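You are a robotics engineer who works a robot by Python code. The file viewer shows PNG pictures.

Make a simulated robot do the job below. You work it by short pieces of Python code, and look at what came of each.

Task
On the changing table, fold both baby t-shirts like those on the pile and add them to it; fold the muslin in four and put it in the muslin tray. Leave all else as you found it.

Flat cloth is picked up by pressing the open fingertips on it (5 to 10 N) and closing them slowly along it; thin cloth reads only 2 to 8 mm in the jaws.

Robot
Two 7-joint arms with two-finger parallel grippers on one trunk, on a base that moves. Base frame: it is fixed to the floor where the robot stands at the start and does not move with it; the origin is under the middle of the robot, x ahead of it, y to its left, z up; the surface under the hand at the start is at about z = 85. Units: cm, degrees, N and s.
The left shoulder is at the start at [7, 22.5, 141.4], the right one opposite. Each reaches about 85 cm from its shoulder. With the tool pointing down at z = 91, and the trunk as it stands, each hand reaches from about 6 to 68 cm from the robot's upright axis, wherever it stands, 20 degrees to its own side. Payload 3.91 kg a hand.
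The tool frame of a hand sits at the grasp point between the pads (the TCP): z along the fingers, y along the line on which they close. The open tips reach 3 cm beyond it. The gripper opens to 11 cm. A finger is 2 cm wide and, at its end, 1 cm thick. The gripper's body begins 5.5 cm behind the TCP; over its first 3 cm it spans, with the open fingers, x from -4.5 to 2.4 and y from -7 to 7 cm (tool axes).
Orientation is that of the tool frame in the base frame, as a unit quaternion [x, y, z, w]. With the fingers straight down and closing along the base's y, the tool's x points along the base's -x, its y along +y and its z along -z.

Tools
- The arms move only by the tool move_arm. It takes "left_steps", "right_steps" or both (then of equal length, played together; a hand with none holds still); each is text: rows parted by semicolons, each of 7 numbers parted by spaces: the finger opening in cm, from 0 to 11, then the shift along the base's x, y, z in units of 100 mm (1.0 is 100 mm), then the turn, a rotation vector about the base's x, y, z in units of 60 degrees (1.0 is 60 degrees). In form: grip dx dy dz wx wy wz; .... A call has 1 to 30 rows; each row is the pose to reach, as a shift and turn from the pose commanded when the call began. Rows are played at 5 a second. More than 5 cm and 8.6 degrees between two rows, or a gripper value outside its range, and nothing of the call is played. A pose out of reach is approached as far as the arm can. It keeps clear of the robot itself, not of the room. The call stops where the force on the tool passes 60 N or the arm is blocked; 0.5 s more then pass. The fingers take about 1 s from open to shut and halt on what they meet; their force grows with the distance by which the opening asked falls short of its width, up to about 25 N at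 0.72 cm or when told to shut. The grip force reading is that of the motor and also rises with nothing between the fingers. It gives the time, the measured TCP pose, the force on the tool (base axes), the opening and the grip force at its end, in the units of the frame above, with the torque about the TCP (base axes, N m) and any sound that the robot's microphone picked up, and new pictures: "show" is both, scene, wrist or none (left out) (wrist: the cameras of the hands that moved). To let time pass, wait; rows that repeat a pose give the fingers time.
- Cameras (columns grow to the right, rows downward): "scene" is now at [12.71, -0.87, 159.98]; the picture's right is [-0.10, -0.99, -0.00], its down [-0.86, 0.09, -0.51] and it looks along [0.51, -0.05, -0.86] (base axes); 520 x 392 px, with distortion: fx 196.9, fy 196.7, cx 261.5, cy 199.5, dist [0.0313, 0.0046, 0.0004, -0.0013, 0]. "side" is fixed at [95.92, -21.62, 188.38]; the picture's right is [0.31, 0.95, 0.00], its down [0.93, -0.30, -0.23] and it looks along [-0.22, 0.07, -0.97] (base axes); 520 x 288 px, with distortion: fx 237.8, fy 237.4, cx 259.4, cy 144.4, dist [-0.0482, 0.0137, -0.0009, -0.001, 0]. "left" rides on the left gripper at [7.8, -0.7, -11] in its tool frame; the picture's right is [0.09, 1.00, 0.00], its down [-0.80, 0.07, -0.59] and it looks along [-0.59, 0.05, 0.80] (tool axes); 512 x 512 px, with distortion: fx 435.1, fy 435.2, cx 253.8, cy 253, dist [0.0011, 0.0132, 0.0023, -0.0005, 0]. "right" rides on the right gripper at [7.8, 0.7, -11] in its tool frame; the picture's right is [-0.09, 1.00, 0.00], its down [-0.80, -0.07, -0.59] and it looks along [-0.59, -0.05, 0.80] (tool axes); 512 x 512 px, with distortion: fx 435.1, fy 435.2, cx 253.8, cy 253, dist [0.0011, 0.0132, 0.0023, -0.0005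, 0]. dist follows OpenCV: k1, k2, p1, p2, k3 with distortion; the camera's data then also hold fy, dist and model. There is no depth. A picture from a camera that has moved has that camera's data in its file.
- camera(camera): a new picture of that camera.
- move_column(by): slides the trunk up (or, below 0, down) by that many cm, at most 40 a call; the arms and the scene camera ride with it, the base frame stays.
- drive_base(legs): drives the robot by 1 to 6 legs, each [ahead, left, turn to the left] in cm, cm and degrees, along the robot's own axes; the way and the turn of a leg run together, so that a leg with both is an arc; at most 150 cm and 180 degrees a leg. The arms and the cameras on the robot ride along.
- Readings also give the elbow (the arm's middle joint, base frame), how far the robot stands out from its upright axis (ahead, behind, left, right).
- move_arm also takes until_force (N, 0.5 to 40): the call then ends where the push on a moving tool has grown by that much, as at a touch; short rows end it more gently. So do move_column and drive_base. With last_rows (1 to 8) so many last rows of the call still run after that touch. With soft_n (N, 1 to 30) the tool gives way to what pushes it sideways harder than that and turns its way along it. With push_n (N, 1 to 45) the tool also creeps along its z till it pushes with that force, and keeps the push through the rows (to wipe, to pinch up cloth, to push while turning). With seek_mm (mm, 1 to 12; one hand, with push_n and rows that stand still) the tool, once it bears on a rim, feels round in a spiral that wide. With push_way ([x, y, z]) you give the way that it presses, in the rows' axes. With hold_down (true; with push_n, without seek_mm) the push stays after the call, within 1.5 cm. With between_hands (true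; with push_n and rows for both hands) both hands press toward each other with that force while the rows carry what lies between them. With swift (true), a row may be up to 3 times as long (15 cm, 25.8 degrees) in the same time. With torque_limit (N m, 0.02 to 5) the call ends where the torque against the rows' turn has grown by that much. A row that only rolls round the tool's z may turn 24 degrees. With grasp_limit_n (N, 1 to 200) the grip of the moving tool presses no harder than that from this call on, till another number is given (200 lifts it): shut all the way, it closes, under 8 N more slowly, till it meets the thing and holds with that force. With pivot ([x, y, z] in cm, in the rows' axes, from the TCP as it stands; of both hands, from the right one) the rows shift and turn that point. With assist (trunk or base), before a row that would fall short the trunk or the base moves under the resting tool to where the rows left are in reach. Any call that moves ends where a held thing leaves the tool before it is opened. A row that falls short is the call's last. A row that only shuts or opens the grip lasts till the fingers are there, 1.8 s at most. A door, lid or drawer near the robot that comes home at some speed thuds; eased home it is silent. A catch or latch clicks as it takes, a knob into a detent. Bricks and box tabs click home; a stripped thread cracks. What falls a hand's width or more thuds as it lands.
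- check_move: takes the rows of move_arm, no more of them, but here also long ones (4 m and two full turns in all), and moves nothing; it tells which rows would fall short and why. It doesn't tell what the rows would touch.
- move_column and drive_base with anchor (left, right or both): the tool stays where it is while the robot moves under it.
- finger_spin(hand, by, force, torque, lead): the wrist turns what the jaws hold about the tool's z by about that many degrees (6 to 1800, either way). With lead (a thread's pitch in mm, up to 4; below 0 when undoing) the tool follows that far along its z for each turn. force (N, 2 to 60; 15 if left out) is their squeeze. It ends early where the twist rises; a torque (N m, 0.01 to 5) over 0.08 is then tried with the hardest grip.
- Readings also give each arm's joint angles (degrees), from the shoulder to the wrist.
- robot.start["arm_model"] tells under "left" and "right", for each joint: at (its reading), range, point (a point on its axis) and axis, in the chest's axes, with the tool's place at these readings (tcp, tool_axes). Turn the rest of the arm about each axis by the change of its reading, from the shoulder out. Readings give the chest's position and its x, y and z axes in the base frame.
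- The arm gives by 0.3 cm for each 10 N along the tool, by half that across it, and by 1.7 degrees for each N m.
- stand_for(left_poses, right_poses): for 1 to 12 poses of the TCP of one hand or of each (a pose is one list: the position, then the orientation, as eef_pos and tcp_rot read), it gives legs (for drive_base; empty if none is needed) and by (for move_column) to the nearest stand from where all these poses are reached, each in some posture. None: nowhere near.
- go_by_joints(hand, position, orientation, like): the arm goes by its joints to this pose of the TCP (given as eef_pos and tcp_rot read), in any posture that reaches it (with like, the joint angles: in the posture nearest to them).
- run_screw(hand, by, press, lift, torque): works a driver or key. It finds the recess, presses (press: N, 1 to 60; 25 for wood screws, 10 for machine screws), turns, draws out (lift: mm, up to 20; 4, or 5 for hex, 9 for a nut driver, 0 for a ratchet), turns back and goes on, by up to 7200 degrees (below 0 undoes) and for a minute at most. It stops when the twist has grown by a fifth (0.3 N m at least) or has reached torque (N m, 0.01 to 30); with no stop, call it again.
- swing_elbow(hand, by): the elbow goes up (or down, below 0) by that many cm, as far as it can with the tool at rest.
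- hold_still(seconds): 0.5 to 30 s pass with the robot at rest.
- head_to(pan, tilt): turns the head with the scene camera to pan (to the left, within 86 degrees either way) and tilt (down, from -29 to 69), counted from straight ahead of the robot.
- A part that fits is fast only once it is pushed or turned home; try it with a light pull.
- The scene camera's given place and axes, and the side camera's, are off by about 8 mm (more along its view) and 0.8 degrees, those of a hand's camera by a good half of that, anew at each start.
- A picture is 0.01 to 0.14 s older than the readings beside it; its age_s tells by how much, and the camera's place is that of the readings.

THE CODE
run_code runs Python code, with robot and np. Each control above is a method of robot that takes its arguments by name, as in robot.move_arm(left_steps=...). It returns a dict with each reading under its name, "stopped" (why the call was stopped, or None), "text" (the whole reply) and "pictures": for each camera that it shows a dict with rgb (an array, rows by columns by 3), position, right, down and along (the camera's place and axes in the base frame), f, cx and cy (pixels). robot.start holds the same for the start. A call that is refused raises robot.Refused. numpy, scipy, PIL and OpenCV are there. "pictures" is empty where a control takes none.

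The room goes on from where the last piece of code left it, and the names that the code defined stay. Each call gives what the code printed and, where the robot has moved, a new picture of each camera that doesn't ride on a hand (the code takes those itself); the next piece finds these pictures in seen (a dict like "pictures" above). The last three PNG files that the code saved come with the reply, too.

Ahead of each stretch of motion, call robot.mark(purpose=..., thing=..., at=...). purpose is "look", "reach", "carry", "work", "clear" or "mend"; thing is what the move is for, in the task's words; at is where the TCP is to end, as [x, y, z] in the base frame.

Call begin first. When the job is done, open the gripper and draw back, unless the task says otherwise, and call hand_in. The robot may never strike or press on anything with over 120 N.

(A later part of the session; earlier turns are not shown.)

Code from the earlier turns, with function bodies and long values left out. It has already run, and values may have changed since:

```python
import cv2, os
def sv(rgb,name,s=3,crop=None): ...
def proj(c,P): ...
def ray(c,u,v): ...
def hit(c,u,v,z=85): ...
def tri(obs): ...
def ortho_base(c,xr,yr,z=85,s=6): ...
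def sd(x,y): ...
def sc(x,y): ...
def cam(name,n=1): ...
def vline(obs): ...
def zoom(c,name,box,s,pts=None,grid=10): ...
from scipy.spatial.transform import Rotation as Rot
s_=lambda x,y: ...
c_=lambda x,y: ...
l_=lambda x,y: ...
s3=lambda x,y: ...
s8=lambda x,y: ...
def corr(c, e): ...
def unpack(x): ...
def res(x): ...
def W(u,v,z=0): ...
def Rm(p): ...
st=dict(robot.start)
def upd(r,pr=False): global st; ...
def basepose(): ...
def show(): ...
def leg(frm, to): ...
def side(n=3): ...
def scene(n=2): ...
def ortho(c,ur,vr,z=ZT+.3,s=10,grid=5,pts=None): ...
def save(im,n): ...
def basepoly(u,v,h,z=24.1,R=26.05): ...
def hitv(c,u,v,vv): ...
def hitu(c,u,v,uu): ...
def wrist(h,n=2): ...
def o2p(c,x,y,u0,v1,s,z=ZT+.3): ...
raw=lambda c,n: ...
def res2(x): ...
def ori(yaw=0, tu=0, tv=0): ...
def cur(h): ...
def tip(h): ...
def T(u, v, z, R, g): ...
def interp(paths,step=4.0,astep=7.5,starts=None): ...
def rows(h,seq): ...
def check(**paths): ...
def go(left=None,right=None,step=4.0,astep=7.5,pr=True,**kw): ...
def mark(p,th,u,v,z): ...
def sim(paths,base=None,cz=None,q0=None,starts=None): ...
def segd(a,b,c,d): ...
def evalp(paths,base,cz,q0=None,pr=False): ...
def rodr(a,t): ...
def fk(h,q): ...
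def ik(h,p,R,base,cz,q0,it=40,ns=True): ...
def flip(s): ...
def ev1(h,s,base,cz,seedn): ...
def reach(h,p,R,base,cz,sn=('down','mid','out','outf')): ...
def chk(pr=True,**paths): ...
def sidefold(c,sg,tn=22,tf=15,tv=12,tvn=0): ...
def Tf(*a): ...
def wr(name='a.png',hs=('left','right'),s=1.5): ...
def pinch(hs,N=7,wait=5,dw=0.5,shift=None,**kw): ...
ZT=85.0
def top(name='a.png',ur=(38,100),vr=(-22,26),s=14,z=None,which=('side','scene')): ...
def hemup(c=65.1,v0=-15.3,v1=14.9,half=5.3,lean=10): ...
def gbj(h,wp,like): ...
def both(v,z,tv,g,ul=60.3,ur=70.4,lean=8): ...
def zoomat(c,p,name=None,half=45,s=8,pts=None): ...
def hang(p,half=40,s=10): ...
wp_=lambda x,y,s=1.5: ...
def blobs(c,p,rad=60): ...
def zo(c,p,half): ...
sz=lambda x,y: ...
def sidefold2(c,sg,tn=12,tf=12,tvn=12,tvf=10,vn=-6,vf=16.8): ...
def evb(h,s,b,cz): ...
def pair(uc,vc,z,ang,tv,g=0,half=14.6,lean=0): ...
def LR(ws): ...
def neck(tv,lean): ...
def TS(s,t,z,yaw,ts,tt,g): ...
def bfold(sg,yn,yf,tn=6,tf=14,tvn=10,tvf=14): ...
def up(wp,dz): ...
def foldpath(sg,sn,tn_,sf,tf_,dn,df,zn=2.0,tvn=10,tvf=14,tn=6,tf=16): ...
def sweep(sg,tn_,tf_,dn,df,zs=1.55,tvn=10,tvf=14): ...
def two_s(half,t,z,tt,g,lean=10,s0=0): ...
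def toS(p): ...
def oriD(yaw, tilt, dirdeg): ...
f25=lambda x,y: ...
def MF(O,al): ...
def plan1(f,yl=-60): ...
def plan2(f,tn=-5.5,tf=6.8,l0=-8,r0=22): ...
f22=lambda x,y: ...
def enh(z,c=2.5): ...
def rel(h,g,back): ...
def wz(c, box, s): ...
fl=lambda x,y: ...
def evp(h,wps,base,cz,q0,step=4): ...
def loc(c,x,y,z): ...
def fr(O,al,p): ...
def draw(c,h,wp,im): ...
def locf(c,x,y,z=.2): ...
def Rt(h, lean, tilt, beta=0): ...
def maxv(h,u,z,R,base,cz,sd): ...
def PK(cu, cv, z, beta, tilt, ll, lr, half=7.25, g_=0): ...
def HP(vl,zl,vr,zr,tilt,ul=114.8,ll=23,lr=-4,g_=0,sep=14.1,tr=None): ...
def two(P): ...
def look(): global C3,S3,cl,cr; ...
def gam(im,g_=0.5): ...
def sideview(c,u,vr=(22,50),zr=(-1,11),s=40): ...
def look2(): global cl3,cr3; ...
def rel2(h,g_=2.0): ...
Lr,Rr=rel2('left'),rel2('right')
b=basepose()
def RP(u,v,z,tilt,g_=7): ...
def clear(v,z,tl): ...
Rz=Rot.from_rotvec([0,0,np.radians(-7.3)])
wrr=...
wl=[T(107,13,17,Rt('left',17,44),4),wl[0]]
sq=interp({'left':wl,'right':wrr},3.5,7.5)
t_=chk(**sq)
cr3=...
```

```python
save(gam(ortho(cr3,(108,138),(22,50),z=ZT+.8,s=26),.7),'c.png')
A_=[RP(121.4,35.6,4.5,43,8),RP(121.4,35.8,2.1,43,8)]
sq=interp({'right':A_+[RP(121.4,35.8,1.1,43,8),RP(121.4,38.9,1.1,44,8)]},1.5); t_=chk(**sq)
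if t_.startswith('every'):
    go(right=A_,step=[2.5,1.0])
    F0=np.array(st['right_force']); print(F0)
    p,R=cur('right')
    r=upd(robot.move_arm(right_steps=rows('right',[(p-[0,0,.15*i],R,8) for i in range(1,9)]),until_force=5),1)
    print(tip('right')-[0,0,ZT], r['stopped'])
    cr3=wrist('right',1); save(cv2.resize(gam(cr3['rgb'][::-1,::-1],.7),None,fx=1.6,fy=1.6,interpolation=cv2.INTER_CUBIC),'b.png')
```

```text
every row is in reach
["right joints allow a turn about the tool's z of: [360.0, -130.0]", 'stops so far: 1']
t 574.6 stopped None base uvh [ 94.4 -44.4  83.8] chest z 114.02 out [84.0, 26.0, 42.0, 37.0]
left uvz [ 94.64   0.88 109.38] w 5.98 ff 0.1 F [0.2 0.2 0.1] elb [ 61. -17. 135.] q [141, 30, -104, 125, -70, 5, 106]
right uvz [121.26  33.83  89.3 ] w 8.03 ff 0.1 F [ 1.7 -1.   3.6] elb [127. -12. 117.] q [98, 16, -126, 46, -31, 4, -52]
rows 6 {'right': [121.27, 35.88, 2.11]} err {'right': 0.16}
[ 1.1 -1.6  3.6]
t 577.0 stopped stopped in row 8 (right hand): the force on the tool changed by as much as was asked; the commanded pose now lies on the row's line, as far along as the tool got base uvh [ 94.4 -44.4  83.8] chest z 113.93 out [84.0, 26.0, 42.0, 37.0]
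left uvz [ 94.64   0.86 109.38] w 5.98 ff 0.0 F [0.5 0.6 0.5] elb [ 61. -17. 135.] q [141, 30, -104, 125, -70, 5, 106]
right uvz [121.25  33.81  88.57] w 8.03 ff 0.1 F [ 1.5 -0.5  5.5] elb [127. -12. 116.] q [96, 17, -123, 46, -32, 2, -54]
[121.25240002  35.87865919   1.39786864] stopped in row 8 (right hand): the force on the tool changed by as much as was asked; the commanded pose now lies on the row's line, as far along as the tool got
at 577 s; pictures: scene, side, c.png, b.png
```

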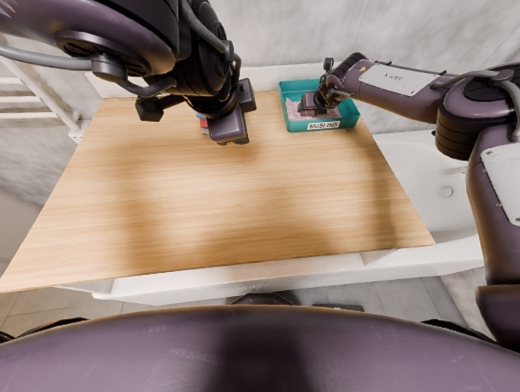

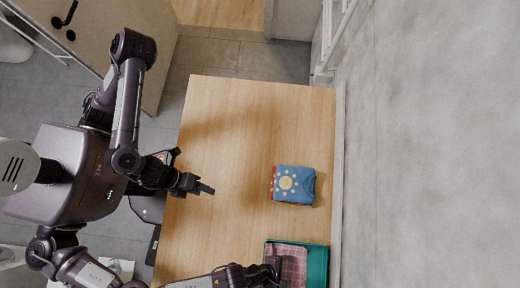

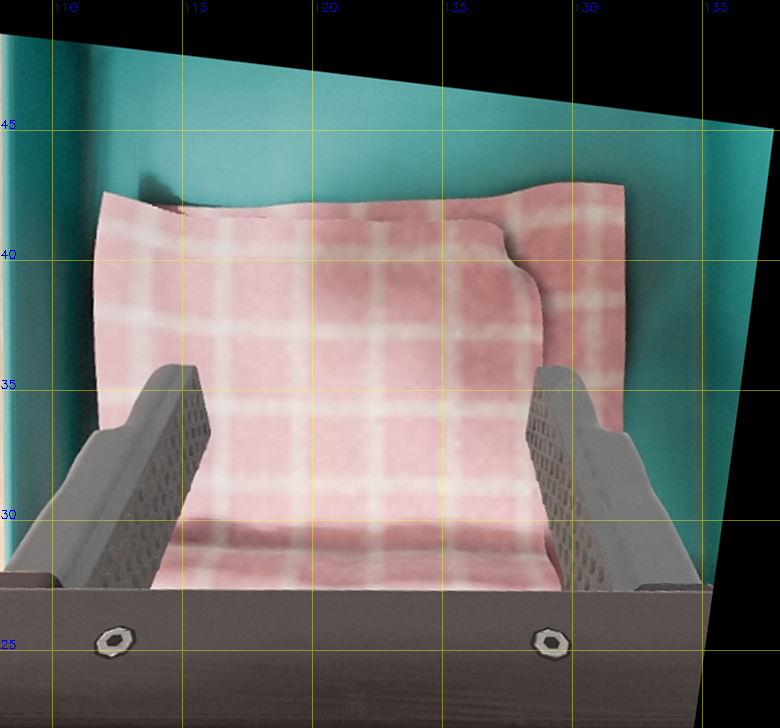

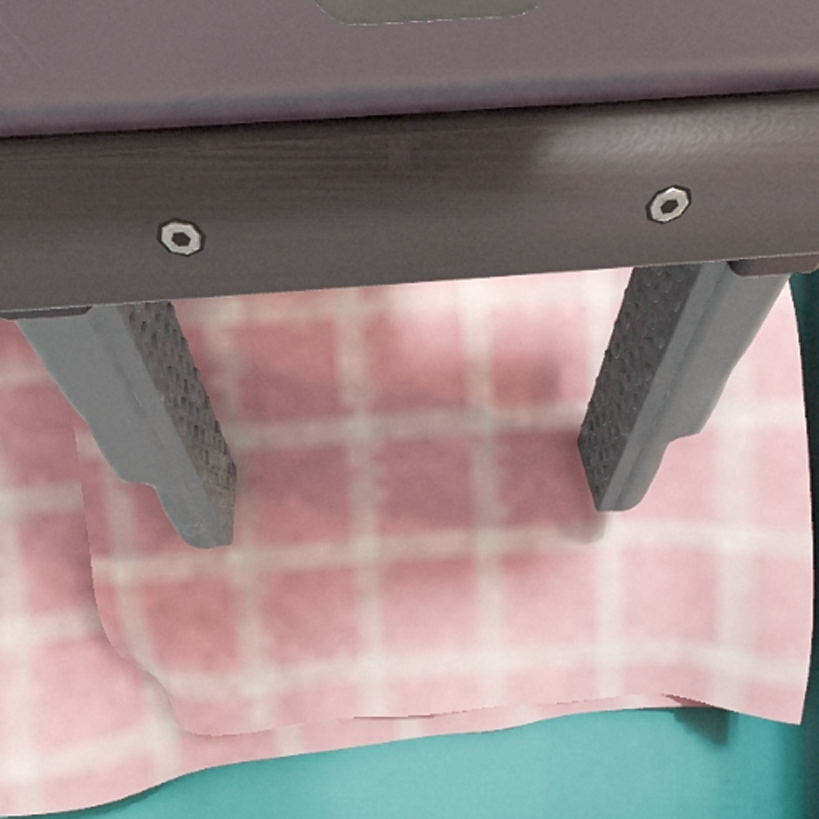

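```python
mark('work','muslin (slide it flat in the tray)',121.3,38.9,1.4)
p,R=cur('right')
Wp=[(p+[0,1.5,-.03],R,8),(p+[0,3.0,-.03],R,8)]
t_=chk(right=Wp)
if t_.startswith('every'):
    go(right=Wp,step=0.5)
    cr3=wrist('right',1); save(cv2.resize(gam(cr3['rgb'][::-1,::-1],.7),None,fx=1.6,fy=1.6,interpolation=cv2.INTER_CUBIC),'b.png')
    save(gam(ortho(side(3),(106,132),(20,54),z=ZT+1,s=24),.6),'c.png')
```

```text
every row is in reach
["right joints allow a turn about the tool's z of: [240.0, -130.0]", 'stops so far: 1']
t 578.7 stopped None base uvh [ 94.4 -44.4  83.8] chest z 113.93 out [87.0, 26.0, 42.0, 30.0]
left uvz [ 94.58   0.86 109.39] w 5.98 ff 0.1 F [0.2 0.1 0.8] elb [ 61. -17. 135.] q [141, 30, -104, 125, -70, 5, 106]
right uvz [121.26  36.96  88.56] w 8.03 ff 0.1 F [ 1.9 -3.5  6.2] elb [121. -10. 112.] q [89, 4, -126, 20, -32, 15, -57]
rows 7 {'right': [121.27, 39.01, 1.37]} err {'right': 0.15}
at 579 s; pictures: scene, side, b.png, c.png
```

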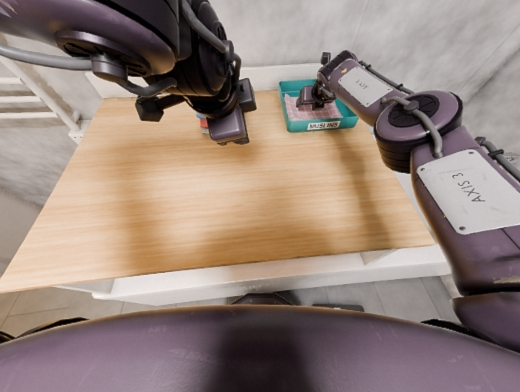

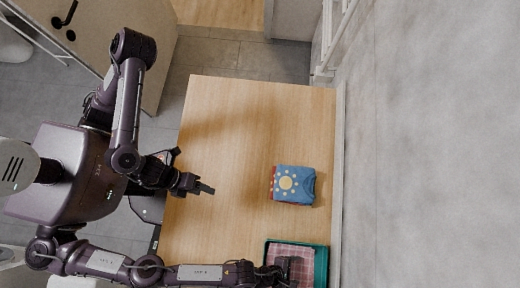

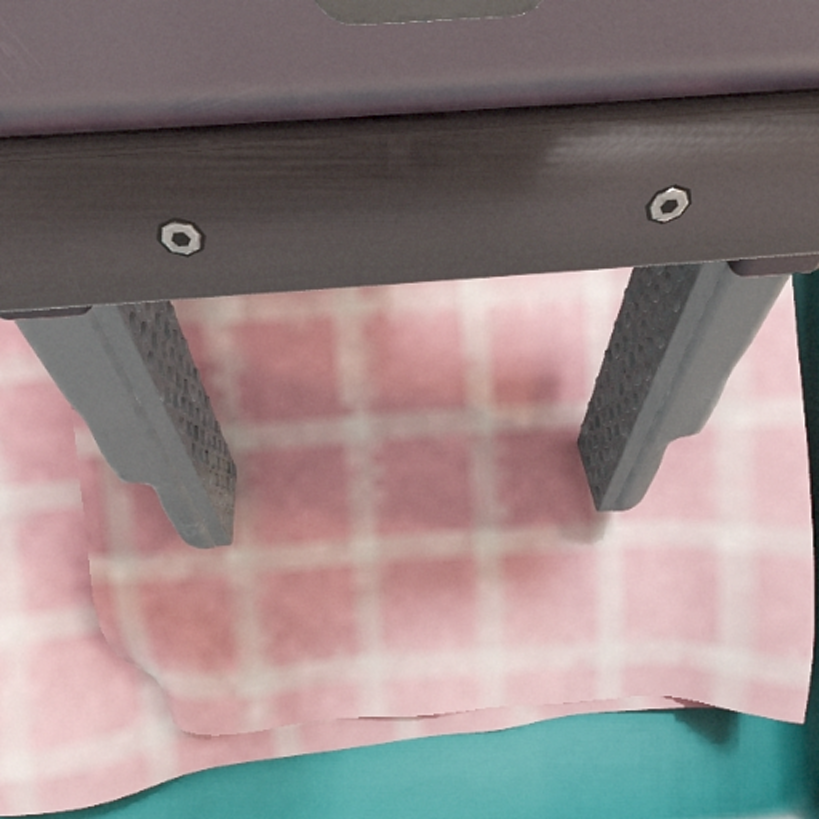

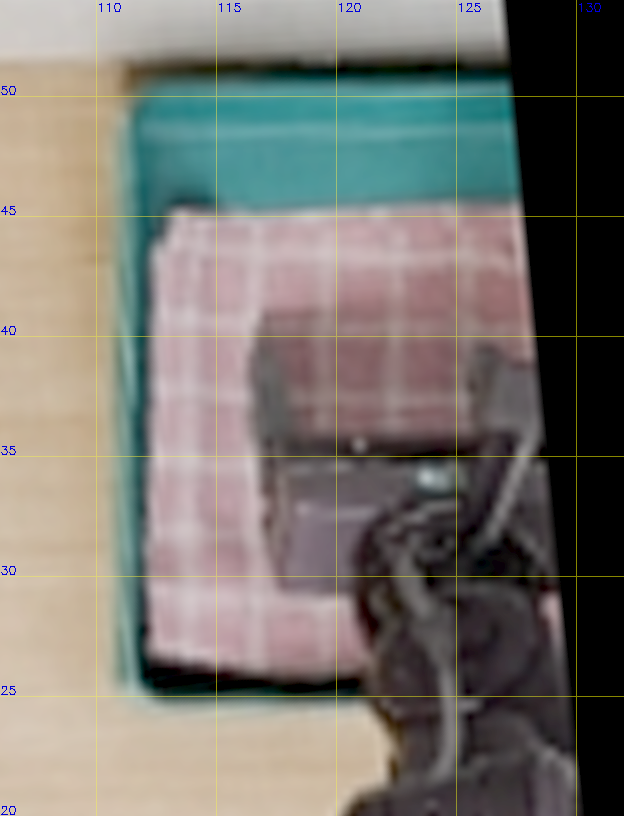

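```python
mark('clear','muslin',121.5,28,13)
Wp=[RP(121.3,38.8,3.2,43,8),RP(121.5,29,13,42,9)]
t_=chk(right=Wp)
if t_.startswith('every'):
    go(right=Wp,step=[1.5,3])
    cr3=wrist('right',2); save(cv2.resize(gam(cr3['rgb'][:360][::-1,::-1],.8),None,fx=2.6,fy=2.6,interpolation=cv2.INTER_CUBIC),'b.png')
```

```text
every row is in reach
["right joints allow a turn about the tool's z of: [360.0, -140.0]", 'stops so far: 1']
t 580.5 stopped None base uvh [ 94.4 -44.4  83.8] chest z 113.93 out [77.0, 26.0, 42.0, 45.0]
left uvz [ 94.67   0.84 109.41] w 5.98 ff 0.1 F [ 0.7 -0.6  1.1] elb [ 61. -17. 135.] q [141, 30, -104, 125, -70, 5, 106]
right uvz [121.52  26.73 100.14] w 9.02 ff 0.0 F [ 0.7 -0.6  1.9] elb [134. -17. 123.] q [113, 32, -117, 73, -47, -3, -51]
rows 7 {'right': [121.51, 28.75, 12.92]} err {'right': 0.27}
at 580 s; pictures: scene, side, b.png
```

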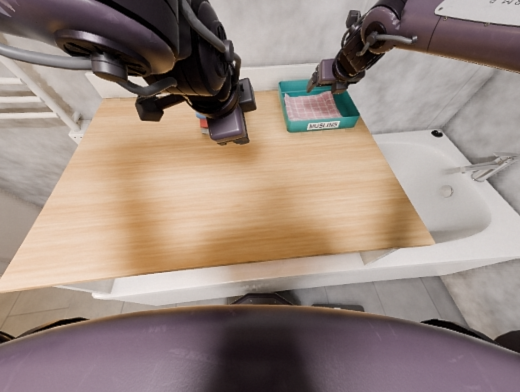

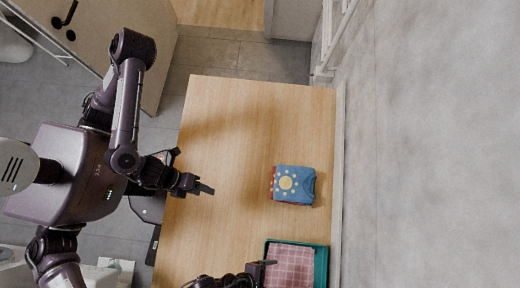

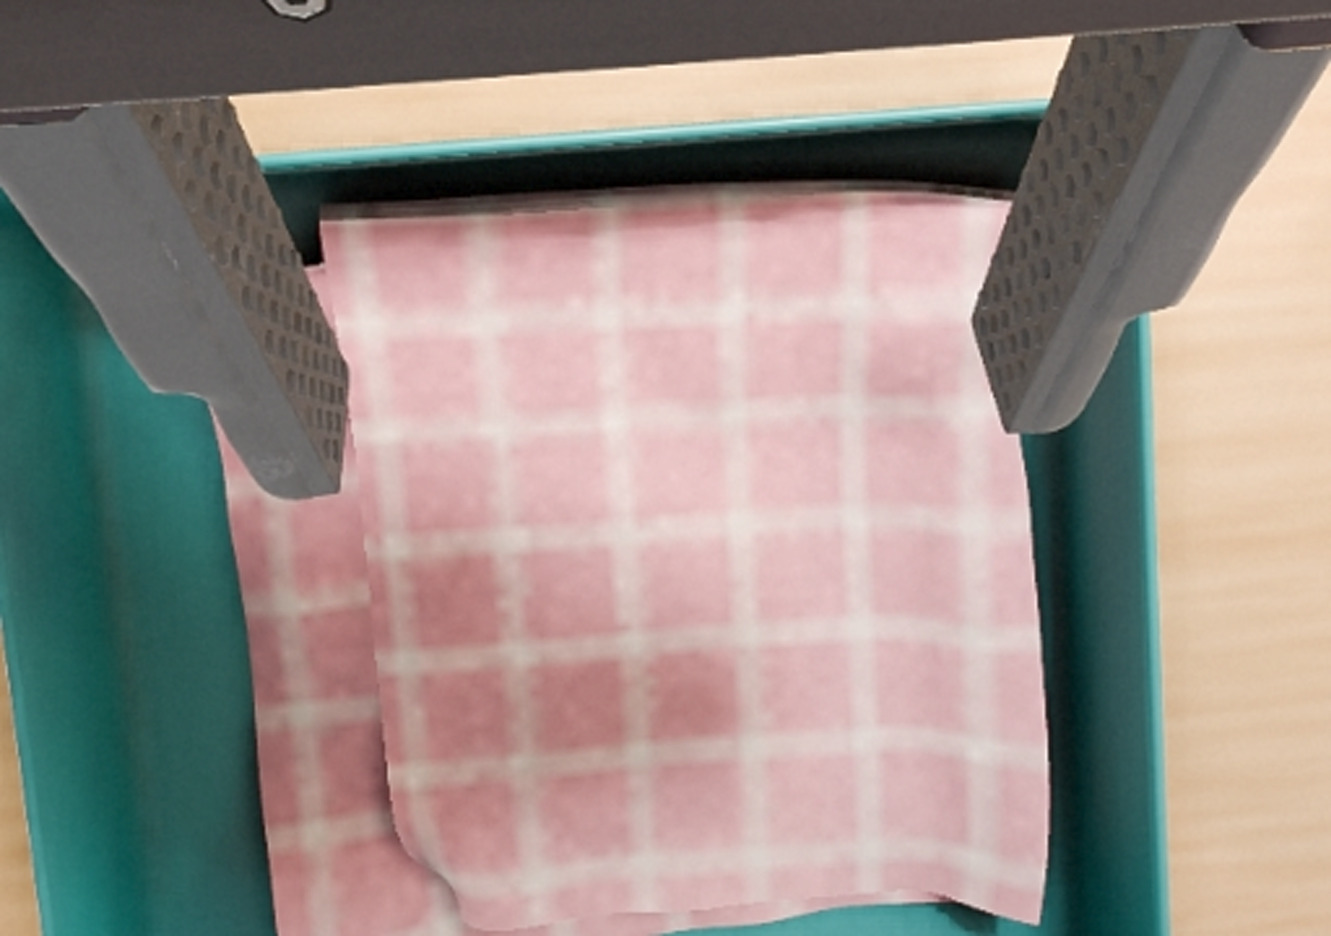

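```python
mark('clear','muslin',126,8,21)
Wp=[RP(126,8,21,36,9)]
t_=chk(**interp({'right':Wp},4))
if t_.startswith('every'):
    go(right=Wp,step=4)
S3=side(4); C3=scene(4)
save(np.hstack([gam(ortho(S3,(72,132),(18,54),z=ZT+2,s=24),.8)]),'a.png')
save(np.hstack([zoomat(C3,np.array([122,37,ZT+2]),half=48,s=8),zoomat(C3,np.array([88,34,ZT+3]),half=48,s=8)]),'b.png')
cl3=wrist('left',1); cr3=wrist('right',1); save(np.hstack([cl3['rgb'][::-1,::-1],cr3['rgb'][::-1,::-1]]),'c.png')
```

```text
every row is in reach
["right joints allow a turn about the tool's z of: [220.0, -130.0]", 'stops so far: 1']
t 582.9 stopped None base uvh [ 94.4 -44.4  83.8] chest z 113.98 out [57.0, 26.0, 42.0, 56.0]
left uvz [ 94.72   0.87 109.39] w 5.98 ff 0.1 F [0.8 1.2 0. ] elb [ 61. -16. 135.] q [141, 30, -104, 125, -70, 5, 106]
right uvz [125.97   6.31 108.44] w 9.02 ff 0.0 F [ 1.8 -1.6  3. ] elb [144. -31. 125.] q [137, 62, -114, 114, -72, 1, -44]
rows 6 {'right': [125.96, 8.07, 21.01]} err {'right': 0.08}
at 583 s; pictures: scene, side, a.png, b.png, c.png
```

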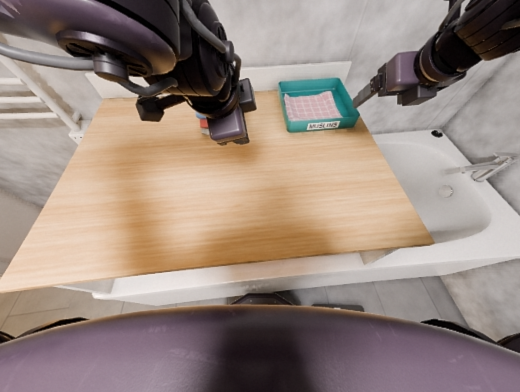

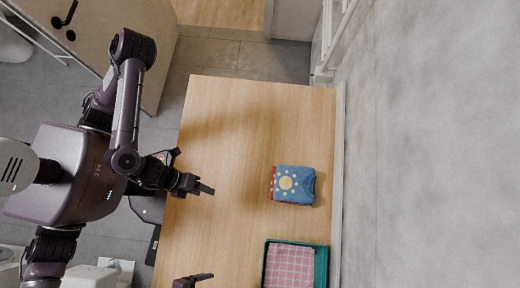

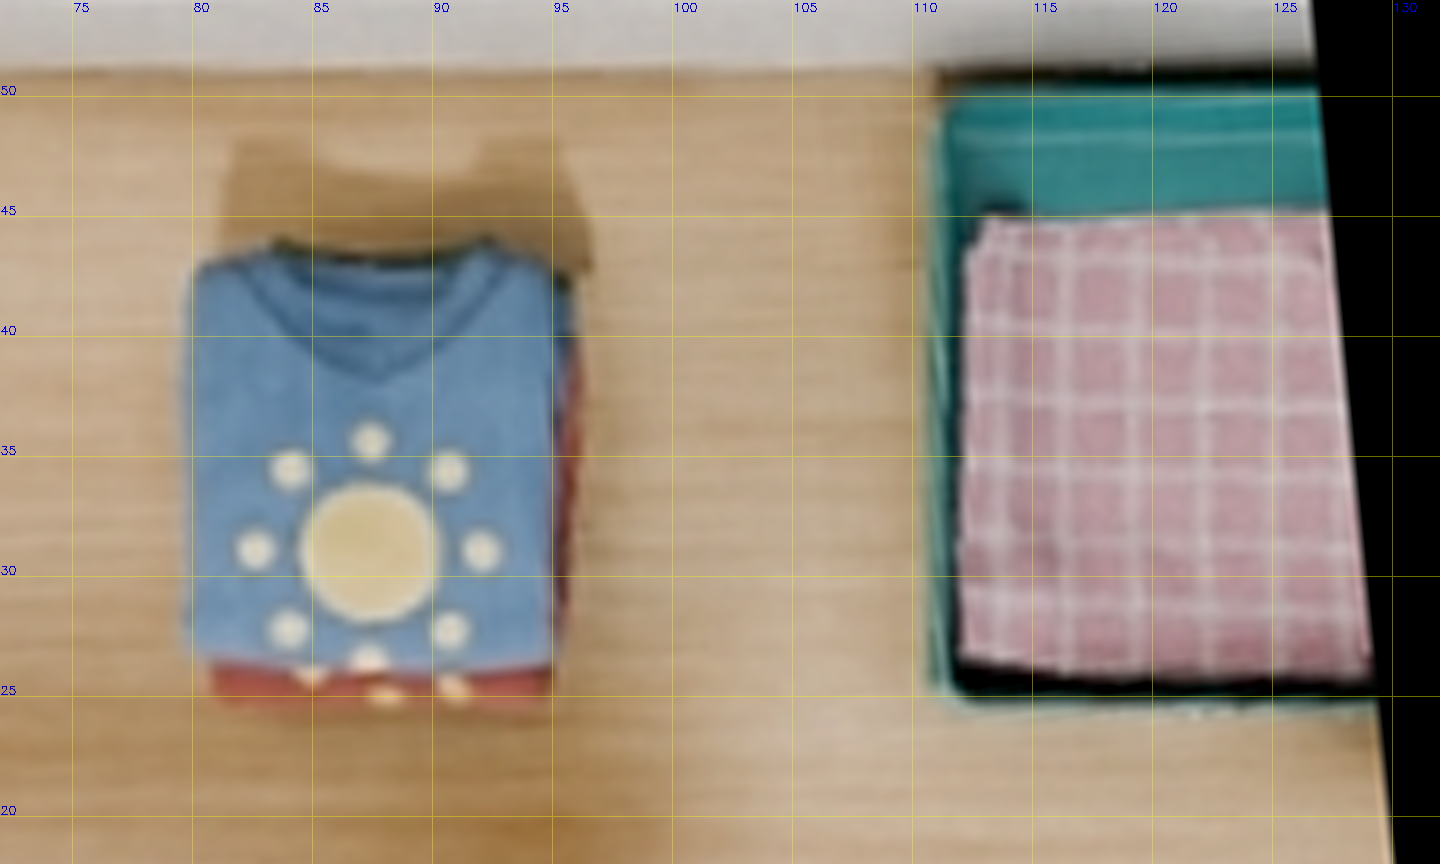

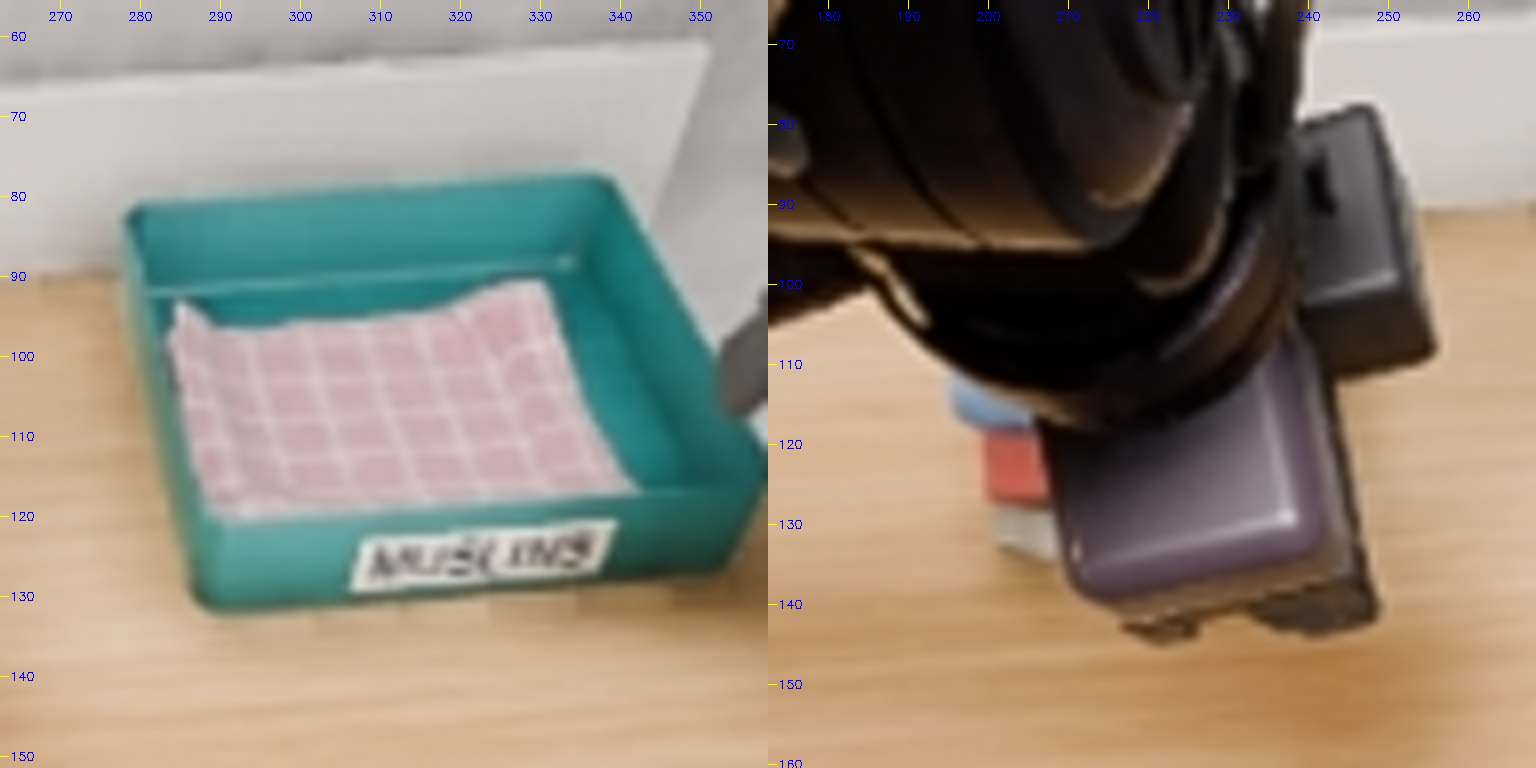

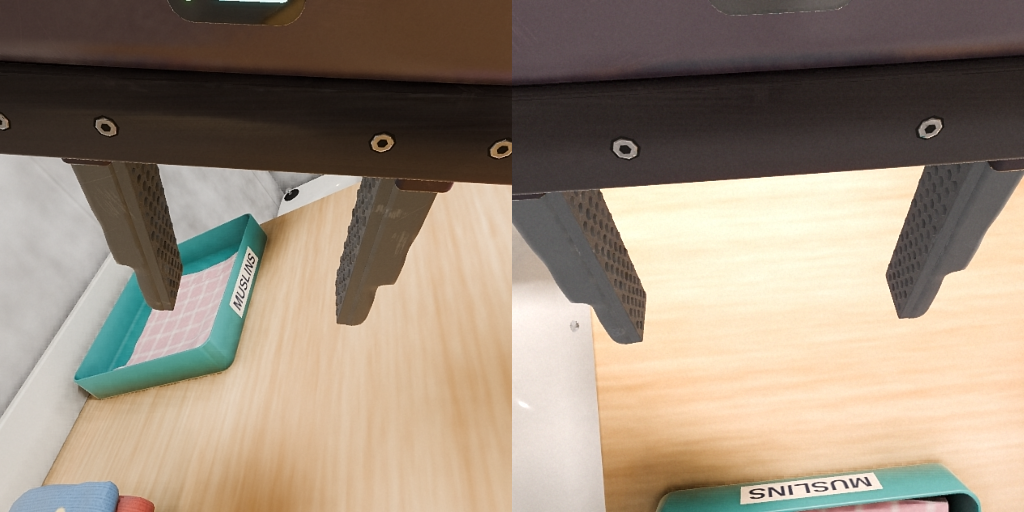

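Request:
hand_in()

```text
Handed in.
```

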